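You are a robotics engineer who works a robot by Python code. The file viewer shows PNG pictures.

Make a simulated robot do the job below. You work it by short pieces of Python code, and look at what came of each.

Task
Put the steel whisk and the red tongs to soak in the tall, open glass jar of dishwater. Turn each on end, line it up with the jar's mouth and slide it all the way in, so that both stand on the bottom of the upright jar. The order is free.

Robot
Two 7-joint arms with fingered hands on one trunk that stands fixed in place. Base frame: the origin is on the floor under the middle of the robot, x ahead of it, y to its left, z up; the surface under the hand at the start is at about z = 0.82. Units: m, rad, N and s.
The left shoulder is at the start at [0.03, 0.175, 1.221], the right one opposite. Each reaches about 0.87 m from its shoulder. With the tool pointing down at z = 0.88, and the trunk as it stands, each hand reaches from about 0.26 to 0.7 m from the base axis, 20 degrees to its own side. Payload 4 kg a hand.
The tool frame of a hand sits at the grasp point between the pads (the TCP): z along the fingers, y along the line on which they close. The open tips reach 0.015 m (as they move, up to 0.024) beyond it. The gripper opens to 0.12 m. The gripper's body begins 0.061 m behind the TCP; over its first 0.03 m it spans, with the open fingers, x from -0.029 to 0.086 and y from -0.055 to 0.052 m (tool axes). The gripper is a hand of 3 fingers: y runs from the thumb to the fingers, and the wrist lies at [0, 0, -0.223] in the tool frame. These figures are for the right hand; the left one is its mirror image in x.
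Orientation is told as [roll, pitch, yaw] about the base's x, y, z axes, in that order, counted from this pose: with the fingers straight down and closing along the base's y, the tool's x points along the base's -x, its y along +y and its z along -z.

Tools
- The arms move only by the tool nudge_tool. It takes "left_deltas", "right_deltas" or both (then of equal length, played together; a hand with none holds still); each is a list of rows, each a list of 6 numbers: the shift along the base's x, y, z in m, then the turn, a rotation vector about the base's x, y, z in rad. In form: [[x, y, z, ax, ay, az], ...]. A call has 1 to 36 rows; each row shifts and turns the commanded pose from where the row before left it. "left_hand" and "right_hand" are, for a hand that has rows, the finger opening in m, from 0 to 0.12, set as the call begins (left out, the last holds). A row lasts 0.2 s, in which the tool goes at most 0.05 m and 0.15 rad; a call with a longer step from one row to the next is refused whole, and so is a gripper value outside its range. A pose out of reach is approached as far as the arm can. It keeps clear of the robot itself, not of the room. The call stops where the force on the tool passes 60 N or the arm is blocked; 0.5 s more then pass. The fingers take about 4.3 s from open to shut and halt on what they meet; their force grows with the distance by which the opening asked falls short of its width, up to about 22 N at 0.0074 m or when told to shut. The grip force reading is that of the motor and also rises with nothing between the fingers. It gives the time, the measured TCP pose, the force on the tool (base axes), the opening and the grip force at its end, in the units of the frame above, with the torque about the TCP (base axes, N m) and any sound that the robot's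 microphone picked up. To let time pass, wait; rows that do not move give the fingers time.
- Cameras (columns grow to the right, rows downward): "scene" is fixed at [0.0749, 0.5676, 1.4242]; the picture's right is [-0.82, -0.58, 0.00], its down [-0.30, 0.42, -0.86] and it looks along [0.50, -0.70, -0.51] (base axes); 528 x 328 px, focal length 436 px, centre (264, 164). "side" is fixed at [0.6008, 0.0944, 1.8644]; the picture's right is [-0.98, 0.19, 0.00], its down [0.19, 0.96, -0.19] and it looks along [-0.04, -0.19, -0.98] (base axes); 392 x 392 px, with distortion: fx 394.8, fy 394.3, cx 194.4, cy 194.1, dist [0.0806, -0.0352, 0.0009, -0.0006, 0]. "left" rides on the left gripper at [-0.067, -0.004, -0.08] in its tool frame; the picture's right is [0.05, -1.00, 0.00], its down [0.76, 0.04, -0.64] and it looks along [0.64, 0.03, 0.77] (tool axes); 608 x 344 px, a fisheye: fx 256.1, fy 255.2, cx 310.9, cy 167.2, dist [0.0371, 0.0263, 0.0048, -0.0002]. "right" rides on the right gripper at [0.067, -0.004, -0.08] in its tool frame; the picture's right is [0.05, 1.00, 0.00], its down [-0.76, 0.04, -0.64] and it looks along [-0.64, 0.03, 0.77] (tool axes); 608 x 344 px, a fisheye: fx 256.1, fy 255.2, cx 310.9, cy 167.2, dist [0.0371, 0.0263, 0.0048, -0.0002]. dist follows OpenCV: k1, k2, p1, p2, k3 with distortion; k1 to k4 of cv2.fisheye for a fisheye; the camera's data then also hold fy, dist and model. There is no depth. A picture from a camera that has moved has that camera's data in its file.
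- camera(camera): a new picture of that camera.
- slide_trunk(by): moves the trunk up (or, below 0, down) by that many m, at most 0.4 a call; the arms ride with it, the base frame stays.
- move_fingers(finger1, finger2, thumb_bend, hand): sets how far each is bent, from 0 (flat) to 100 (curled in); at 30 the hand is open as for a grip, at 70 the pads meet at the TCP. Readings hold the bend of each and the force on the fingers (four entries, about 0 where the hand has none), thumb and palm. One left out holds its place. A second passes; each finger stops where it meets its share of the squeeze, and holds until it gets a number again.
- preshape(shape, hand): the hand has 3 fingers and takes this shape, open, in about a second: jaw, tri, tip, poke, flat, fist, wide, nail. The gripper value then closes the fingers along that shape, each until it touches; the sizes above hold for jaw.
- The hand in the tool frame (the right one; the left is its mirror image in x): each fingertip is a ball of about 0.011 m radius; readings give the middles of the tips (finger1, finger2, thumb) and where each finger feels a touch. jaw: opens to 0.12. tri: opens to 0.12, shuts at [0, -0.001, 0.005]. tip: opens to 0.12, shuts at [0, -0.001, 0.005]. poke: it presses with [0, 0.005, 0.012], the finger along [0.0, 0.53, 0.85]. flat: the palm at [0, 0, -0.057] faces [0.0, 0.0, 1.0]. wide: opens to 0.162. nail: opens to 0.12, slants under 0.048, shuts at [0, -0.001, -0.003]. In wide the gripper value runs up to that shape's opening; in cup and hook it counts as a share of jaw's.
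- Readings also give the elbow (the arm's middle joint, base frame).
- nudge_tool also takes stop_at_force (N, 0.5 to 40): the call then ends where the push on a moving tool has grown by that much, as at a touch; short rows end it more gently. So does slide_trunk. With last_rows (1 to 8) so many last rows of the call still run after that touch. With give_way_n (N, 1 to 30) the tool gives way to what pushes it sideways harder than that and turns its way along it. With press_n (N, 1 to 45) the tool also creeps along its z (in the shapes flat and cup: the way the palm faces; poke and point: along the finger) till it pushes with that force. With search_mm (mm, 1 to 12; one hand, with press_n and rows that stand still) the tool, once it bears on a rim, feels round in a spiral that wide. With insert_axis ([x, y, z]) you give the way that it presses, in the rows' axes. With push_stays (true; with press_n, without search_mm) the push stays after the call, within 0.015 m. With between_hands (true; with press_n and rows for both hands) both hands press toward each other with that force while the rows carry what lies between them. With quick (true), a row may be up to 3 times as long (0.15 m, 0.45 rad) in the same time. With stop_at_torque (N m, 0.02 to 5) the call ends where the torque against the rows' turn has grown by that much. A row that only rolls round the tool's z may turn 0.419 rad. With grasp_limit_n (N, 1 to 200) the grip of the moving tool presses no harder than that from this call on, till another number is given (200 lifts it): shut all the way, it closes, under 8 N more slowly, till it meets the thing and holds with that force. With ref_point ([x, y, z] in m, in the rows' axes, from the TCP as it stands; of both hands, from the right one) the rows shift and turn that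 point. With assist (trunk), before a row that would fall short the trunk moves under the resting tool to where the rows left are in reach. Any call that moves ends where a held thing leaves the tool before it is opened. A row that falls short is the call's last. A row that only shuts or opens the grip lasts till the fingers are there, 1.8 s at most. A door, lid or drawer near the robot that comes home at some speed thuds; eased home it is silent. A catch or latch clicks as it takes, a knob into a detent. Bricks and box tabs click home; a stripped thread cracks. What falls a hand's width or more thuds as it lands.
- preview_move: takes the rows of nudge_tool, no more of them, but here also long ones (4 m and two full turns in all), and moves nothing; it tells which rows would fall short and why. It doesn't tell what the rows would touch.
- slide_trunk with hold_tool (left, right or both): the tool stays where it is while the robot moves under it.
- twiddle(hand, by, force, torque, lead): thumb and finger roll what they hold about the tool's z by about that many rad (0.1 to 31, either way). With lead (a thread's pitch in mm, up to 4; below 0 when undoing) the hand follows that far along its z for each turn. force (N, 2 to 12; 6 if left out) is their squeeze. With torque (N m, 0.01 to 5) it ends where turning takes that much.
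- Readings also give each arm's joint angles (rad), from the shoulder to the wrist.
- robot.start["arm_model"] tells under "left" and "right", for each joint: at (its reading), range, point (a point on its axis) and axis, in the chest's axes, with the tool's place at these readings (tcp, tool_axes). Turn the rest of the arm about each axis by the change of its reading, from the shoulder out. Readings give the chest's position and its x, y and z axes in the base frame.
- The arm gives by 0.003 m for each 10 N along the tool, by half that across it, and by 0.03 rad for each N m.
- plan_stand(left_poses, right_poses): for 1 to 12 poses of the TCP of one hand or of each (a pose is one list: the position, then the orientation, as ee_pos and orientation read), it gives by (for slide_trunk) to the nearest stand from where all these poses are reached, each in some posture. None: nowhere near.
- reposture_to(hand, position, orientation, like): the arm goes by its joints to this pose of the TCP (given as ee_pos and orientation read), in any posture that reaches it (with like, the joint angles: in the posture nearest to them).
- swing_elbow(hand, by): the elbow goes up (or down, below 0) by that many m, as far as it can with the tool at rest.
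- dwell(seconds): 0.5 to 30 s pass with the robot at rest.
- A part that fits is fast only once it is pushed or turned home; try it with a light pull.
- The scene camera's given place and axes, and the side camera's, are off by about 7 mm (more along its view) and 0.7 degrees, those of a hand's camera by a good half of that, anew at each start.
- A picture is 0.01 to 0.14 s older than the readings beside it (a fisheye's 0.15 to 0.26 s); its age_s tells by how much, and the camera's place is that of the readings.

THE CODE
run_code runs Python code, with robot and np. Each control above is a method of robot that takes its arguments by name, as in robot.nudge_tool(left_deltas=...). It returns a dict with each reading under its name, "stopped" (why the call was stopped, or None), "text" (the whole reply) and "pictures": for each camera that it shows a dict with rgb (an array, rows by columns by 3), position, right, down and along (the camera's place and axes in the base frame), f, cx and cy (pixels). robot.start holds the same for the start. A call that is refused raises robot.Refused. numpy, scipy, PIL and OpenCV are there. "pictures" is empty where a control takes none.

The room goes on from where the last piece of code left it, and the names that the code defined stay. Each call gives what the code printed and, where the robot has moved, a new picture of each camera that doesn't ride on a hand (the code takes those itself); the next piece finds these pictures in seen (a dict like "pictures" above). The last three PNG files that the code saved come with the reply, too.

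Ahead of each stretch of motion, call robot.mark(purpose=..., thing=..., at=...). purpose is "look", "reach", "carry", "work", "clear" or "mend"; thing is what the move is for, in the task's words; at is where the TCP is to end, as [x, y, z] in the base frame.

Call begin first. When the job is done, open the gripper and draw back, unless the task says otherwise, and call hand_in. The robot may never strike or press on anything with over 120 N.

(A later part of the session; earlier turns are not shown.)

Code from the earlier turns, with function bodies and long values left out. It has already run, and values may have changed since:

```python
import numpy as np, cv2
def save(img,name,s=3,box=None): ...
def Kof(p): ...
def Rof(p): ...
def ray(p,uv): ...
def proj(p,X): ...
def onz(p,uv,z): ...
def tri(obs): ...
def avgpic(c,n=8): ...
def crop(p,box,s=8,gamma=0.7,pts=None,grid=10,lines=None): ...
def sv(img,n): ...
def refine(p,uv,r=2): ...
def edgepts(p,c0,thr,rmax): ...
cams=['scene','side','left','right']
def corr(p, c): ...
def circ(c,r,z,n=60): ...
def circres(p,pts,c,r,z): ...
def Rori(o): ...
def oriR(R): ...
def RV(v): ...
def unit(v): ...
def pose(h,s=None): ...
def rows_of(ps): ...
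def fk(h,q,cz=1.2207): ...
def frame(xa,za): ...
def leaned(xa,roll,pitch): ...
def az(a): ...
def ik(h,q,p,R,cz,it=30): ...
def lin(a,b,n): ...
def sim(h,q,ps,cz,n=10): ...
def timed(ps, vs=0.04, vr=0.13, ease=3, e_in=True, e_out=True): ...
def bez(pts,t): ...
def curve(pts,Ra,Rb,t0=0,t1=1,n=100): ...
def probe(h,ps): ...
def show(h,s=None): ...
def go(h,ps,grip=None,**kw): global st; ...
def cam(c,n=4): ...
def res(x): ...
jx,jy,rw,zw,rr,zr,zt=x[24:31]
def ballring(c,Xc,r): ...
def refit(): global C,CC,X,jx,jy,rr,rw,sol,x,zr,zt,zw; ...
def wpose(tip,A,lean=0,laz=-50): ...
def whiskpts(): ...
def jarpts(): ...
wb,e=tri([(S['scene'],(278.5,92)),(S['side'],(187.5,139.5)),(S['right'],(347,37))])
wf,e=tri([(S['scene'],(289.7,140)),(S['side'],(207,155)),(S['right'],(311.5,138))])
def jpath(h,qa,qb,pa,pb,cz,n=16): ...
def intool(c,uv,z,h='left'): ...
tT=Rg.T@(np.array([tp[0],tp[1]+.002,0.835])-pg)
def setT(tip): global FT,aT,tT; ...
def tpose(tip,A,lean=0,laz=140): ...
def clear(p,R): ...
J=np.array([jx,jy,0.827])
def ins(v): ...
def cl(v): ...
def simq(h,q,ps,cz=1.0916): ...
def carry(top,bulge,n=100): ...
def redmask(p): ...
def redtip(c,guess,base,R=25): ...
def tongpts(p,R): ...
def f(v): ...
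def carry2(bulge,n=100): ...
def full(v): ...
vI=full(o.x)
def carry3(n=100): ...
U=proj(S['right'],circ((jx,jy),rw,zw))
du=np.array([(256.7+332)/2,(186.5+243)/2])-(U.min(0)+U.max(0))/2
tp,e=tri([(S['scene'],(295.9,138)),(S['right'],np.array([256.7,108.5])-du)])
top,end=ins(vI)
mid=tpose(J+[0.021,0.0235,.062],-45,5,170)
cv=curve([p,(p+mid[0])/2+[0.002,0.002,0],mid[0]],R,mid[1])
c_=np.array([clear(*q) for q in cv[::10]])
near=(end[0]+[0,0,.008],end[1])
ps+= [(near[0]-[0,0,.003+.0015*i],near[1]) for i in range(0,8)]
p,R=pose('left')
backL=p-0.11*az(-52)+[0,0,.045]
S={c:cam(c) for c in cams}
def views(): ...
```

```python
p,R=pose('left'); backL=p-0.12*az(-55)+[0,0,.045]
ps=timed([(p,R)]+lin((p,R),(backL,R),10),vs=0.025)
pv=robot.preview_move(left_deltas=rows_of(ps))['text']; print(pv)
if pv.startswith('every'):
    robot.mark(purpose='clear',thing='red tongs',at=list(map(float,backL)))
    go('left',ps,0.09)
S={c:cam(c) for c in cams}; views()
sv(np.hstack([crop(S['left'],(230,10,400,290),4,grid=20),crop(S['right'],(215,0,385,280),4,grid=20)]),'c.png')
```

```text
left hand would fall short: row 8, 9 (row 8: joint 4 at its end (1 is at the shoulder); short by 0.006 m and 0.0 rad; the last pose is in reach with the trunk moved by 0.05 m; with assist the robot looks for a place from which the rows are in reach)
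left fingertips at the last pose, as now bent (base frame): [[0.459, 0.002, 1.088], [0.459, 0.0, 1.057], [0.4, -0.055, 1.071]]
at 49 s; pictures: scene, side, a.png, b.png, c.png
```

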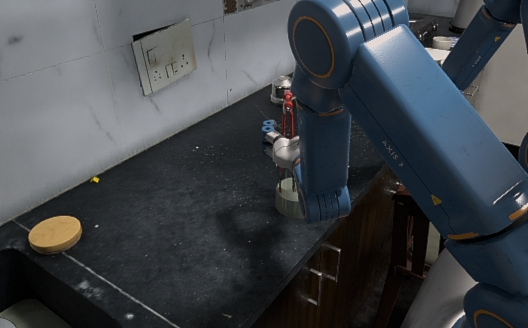

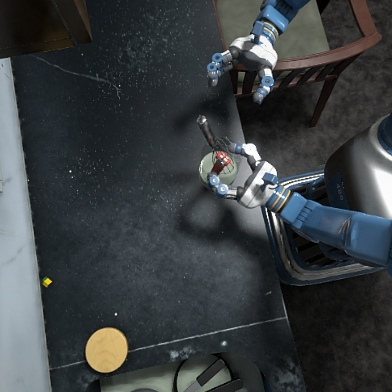

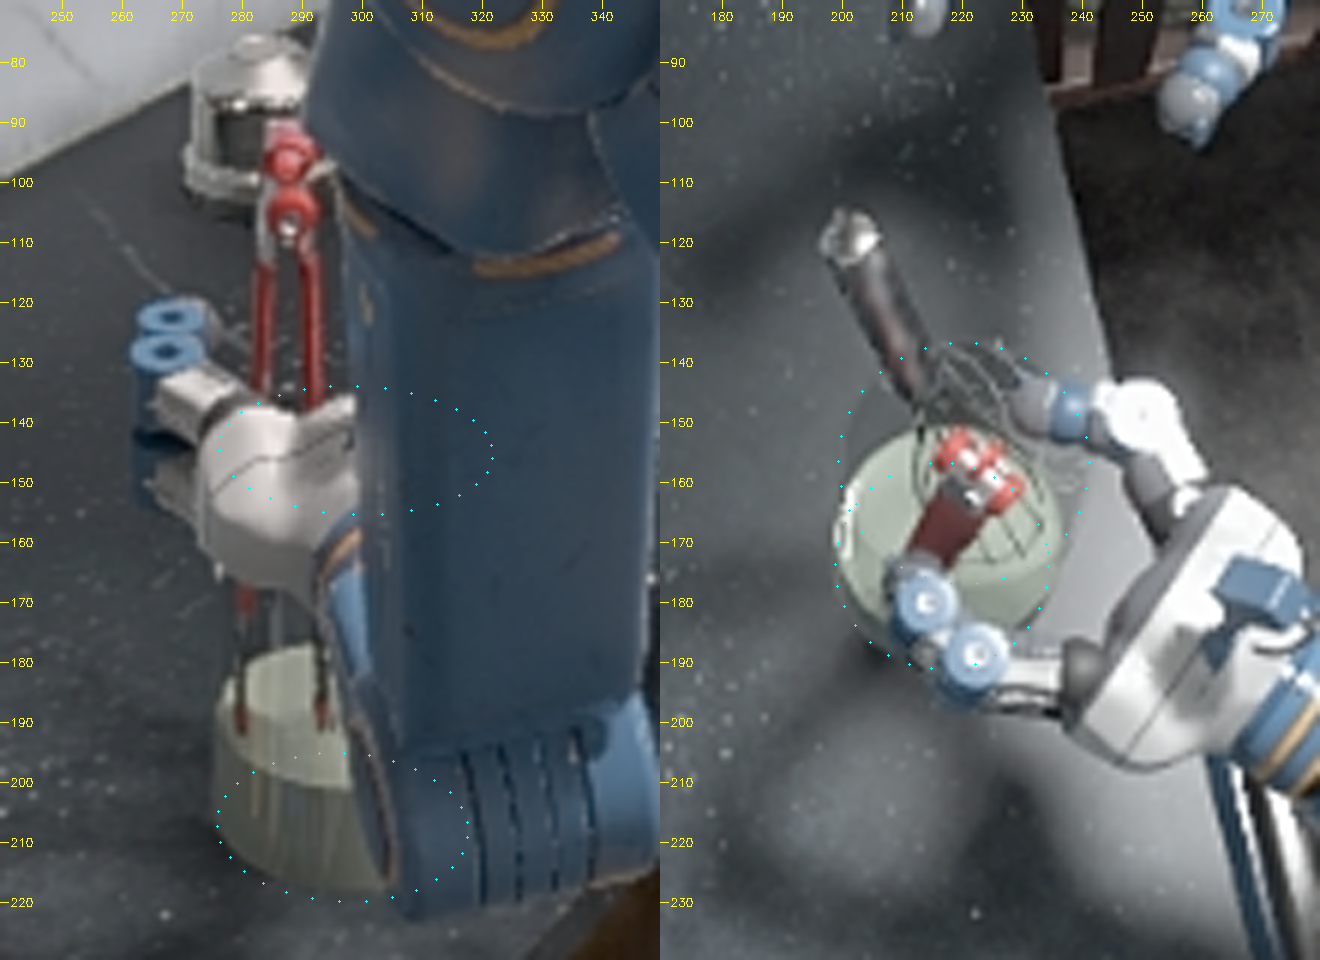

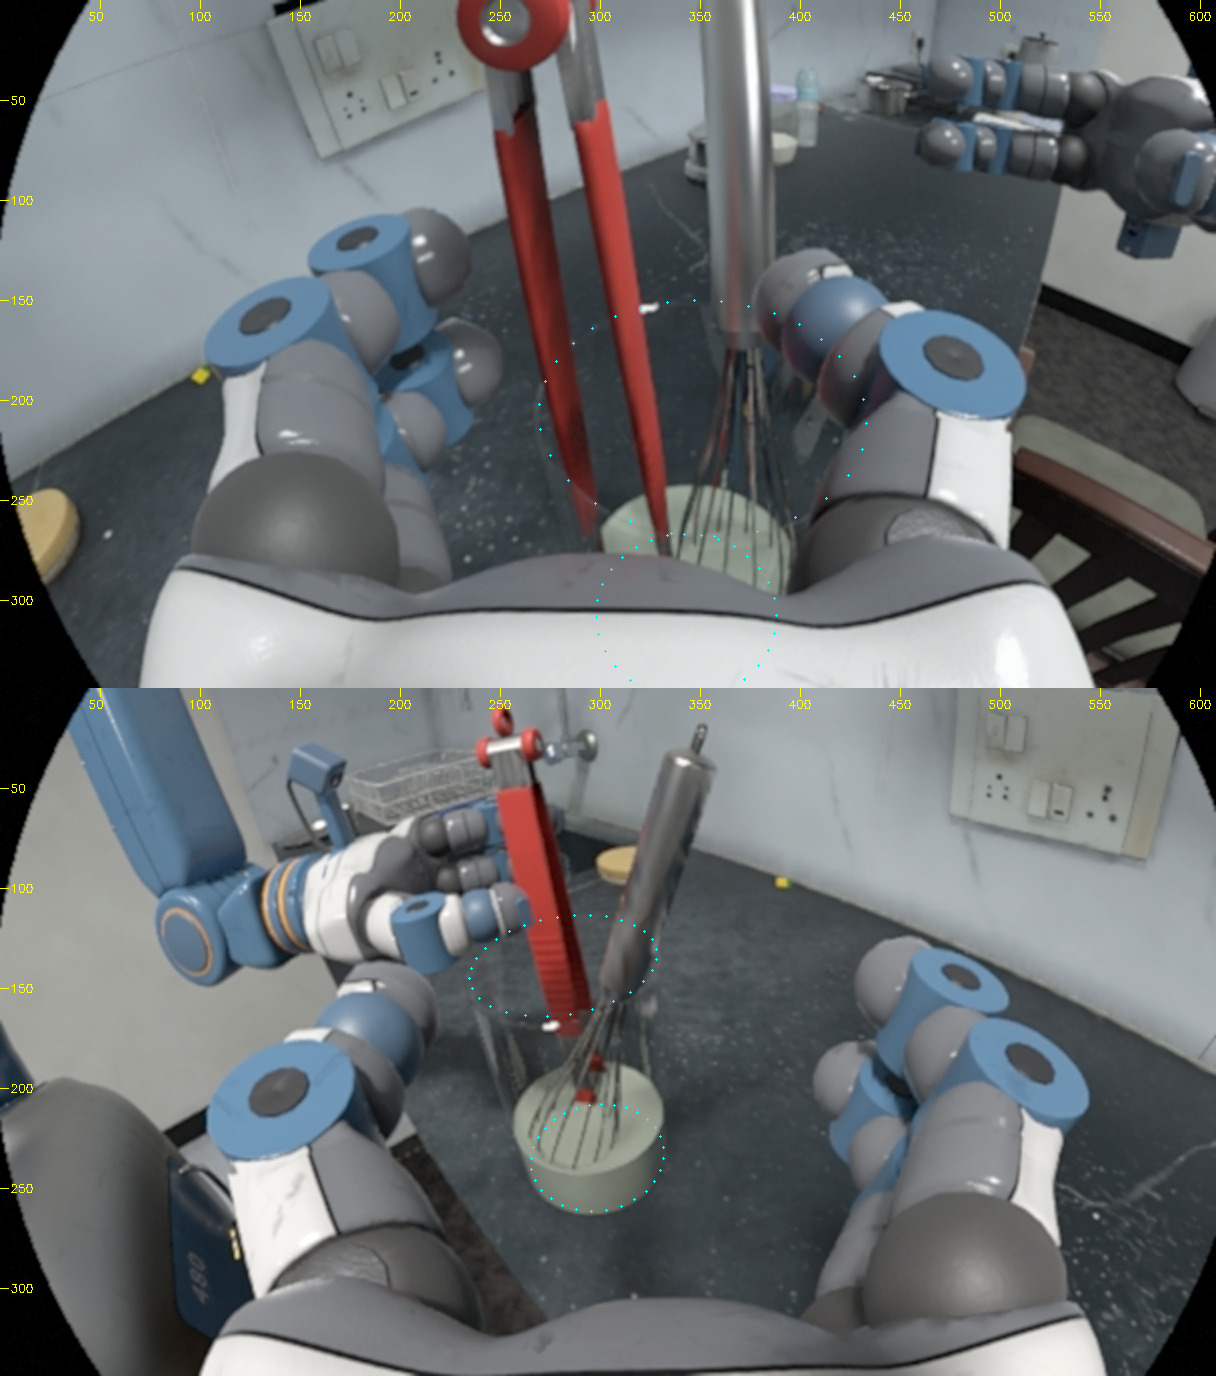

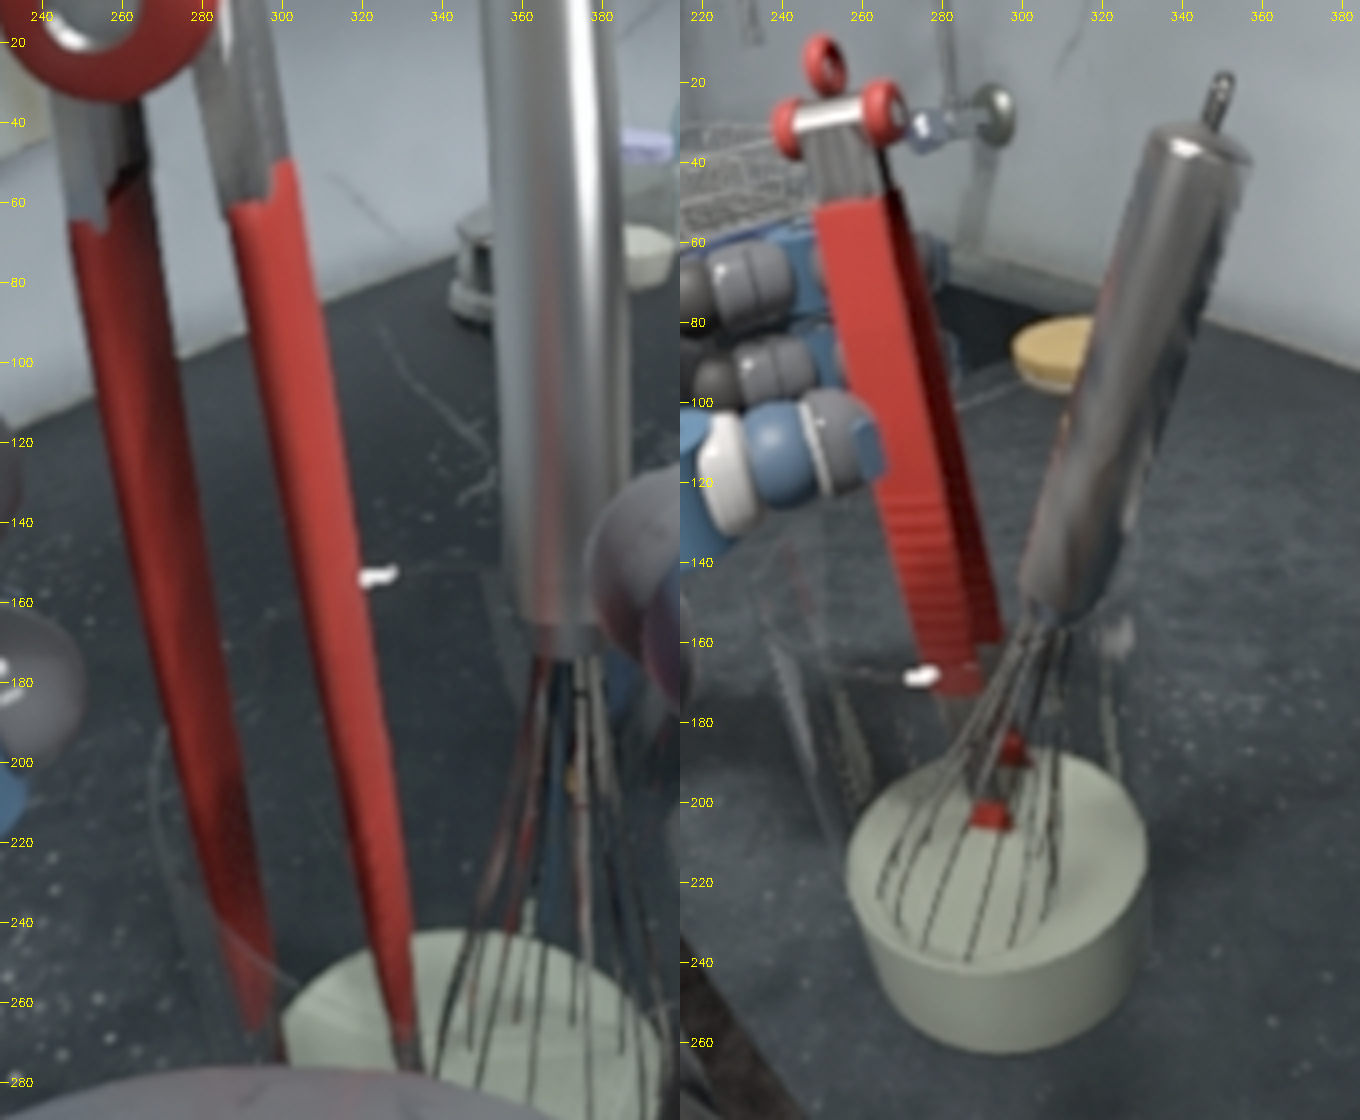

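```python
rg=lambda u,v:(S['right'],np.array([u,v])-du)
b2,e=tri([rg(344.5,38),(S['side'],(201.8,120.5))]); print('whisk butt',b2,e)
f2,e=tri([rg(311,149),(S['left'],(370.5,160)),(S['side'],(213.5,147))]); print('whisk front',f2,e)
u=unit(b2-f2); print('lean',np.degrees(np.arccos(u[2])),'tip',b2-.275*u,' before: butt',wb,'front',wf)
h2_,e=tri([rg(254,29.5),(S['side'],(223.3,158)),(S['scene'],(288.3,103))]); print('hinge',h2_,e)
n2,e=tri([rg(295,193),(S['scene'],(286.5,187))]); print('head start',n2,e)
u=unit(h2_-n2); print('lean',np.degrees(np.arccos(u[2])),'tip',h2_-.261*u)
backL=p+[-.045,.17,.06]
ps=timed(curve([p,p-0.09*az(-50)+[0,0,.03],backL],R,R),vs=0.025)
print(robot.preview_move(left_deltas=rows_of(ps))['text']); print([(R.T@(q[0]-p)).round(3).tolist() for q in ps[:6]])
```

```text
whisk butt [ 0.5297503  -0.20942215  1.08172635] [0.0009, 0.0009]
whisk front [ 0.50701581 -0.18420057  0.98218526] [0.0031, 0.0046, 0.0055]
lean 18.835624714972212 tip [ 0.47030568 -0.14347446  0.82145295]  before: butt [ 0.56591591 -0.17862663  1.07413392] front [ 0.52536492 -0.16600181  0.97627103]
hinge [ 0.50370965 -0.11931583  1.08755567] [0.0005, 0.0004, 0.0007]
head start [ 0.51343572 -0.13400512  0.88052296] [0.0003, 0.0003]
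lean 4.863845376452675 tip [ 0.51592686 -0.1377675   0.82749553]
every row is in reach
left fingertips at the last pose, as now bent (base frame): [[0.483, 0.073, 1.103], [0.483, 0.072, 1.072], [0.424, 0.017, 1.086]]
[[0.0, 0.0, 0.0], [-0.002, 0.001, -0.006], [-0.006, 0.002, -0.017], [-0.013, 0.006, -0.033], [-0.022, 0.013, -0.054], [-0.03, 0.022, -0.074]]
at 49 s; pictures: scene, side
```

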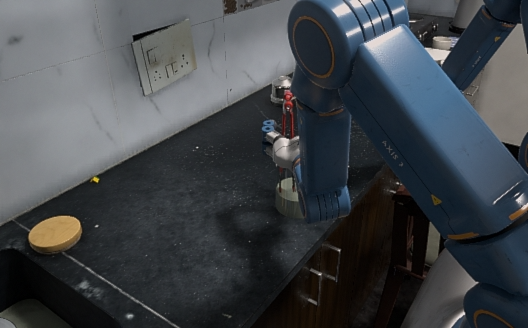

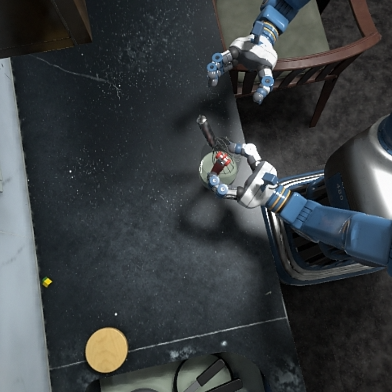

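```python
robot.mark(purpose='clear',thing='red tongs',at=list(map(float,backL)))
go('left',ps,0.10)
S={c:cam(c) for c in cams}; views()
```

```text
t 52.1 stopped None chest [0.0003, -0.0003, 1.0919]
   left ee_pos [0.4497, 0.0459, 1.0878]
   left orientation [2.945, -1.522, 2.549]
   left ft_force [0.4, 0.1, 0.0]
   left moment [0.0, 0.03, 0.0]
   left finger_gap 0.0998
   left finger_force 0.1
   left bend [37.0, 37.0, 37.0]
   left finger forces [0.1, 0.0, 0.0, 0.1, 0.0, 0.0]
   left fingertips [[-0.0156, 0.0603, 0.0057], [0.0158, 0.06, 0.0049], [0.0003, -0.0617, 0.0032]]
   left joint angles [-0.215, 0.442, -0.367, 2.519, -0.927, -1.365, 1.574]
   left elbow [0.2026, 0.2496, 1.3684]
   ["left joints allow a turn about the tool's z of: [5.061, -1.571]", "left joints allow a turn about the tool's z of: [5.061, -1.571]"]
at 52 s; pictures: scene, side, a.png, b.png
```

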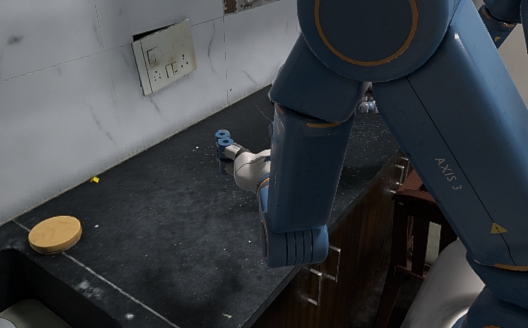

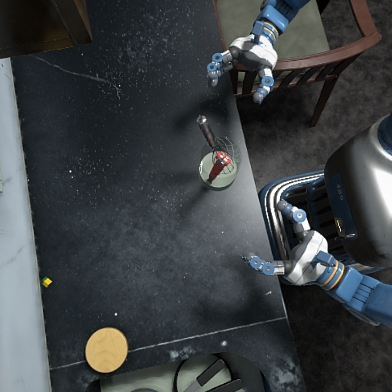

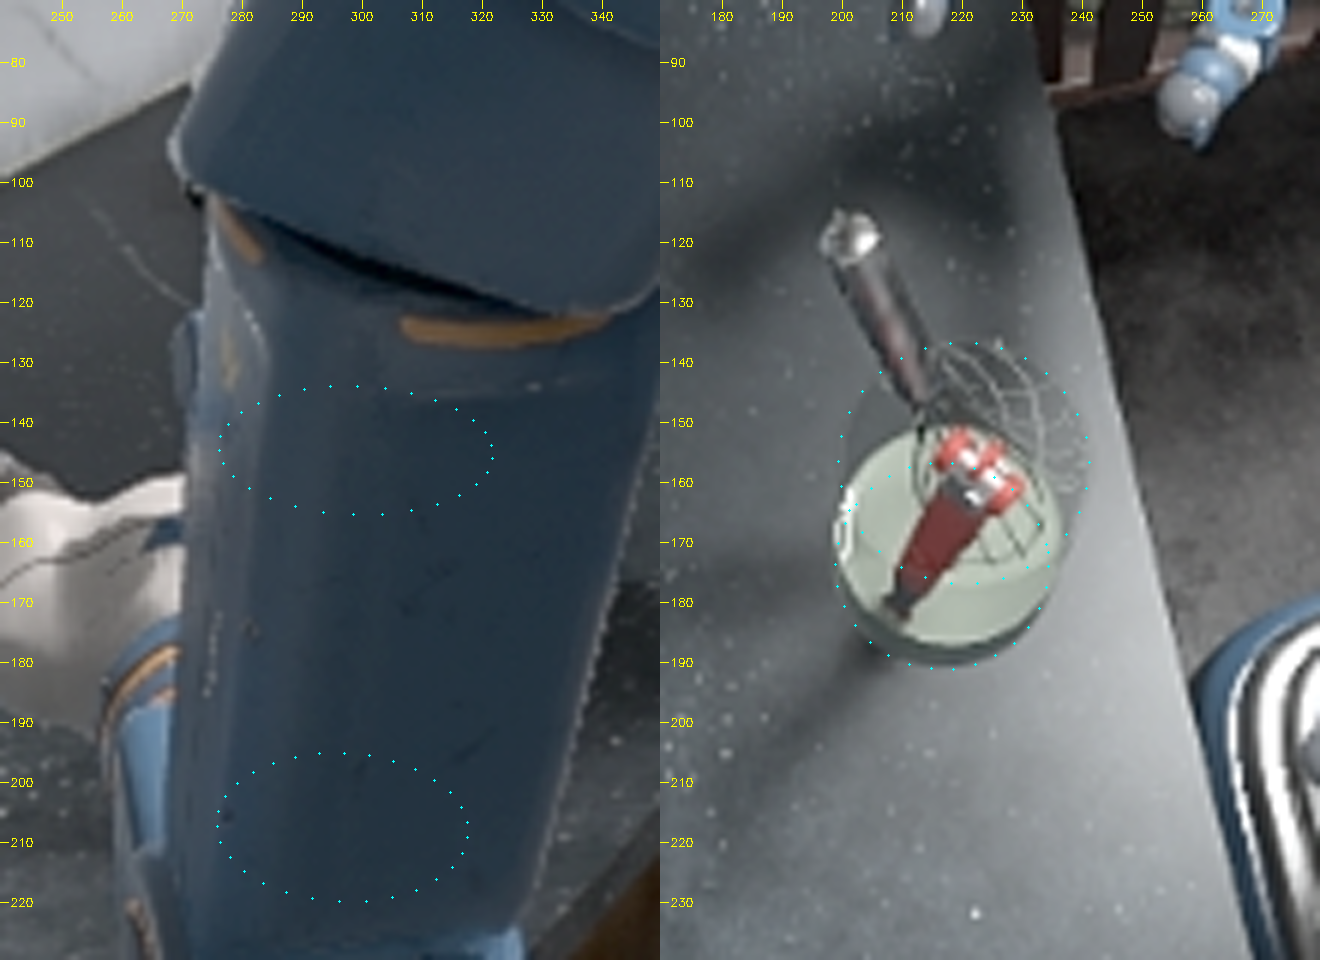

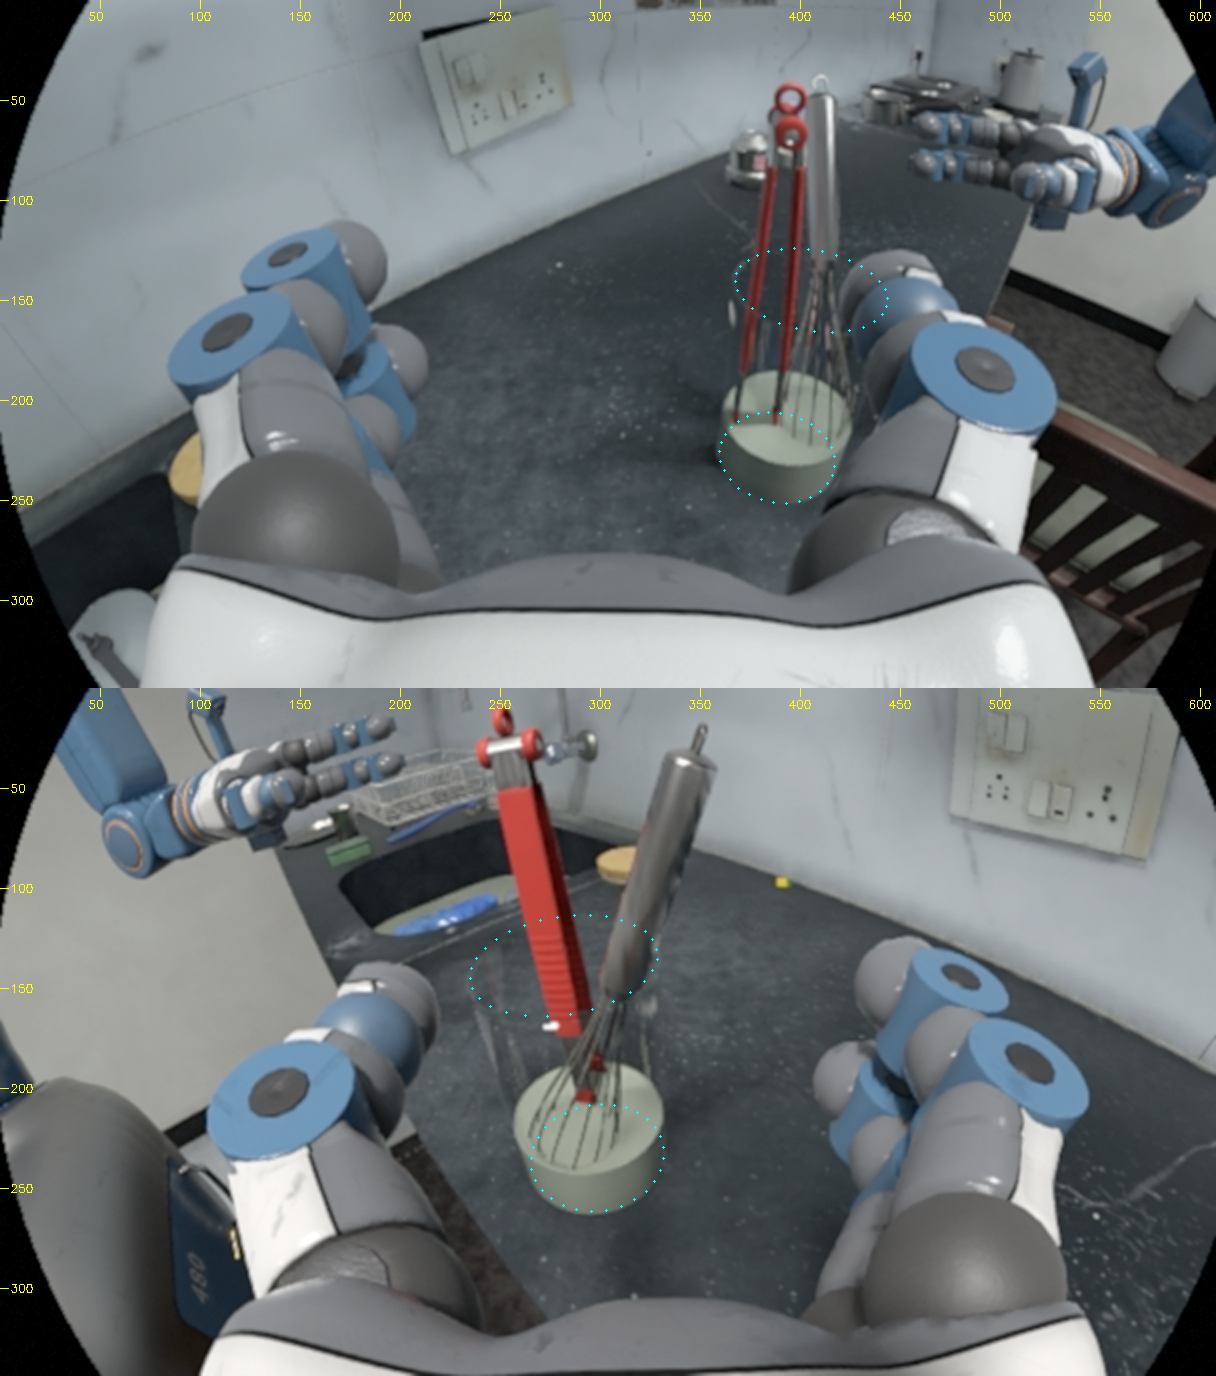

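Request:
hand_in()

```text
Handed in.
```

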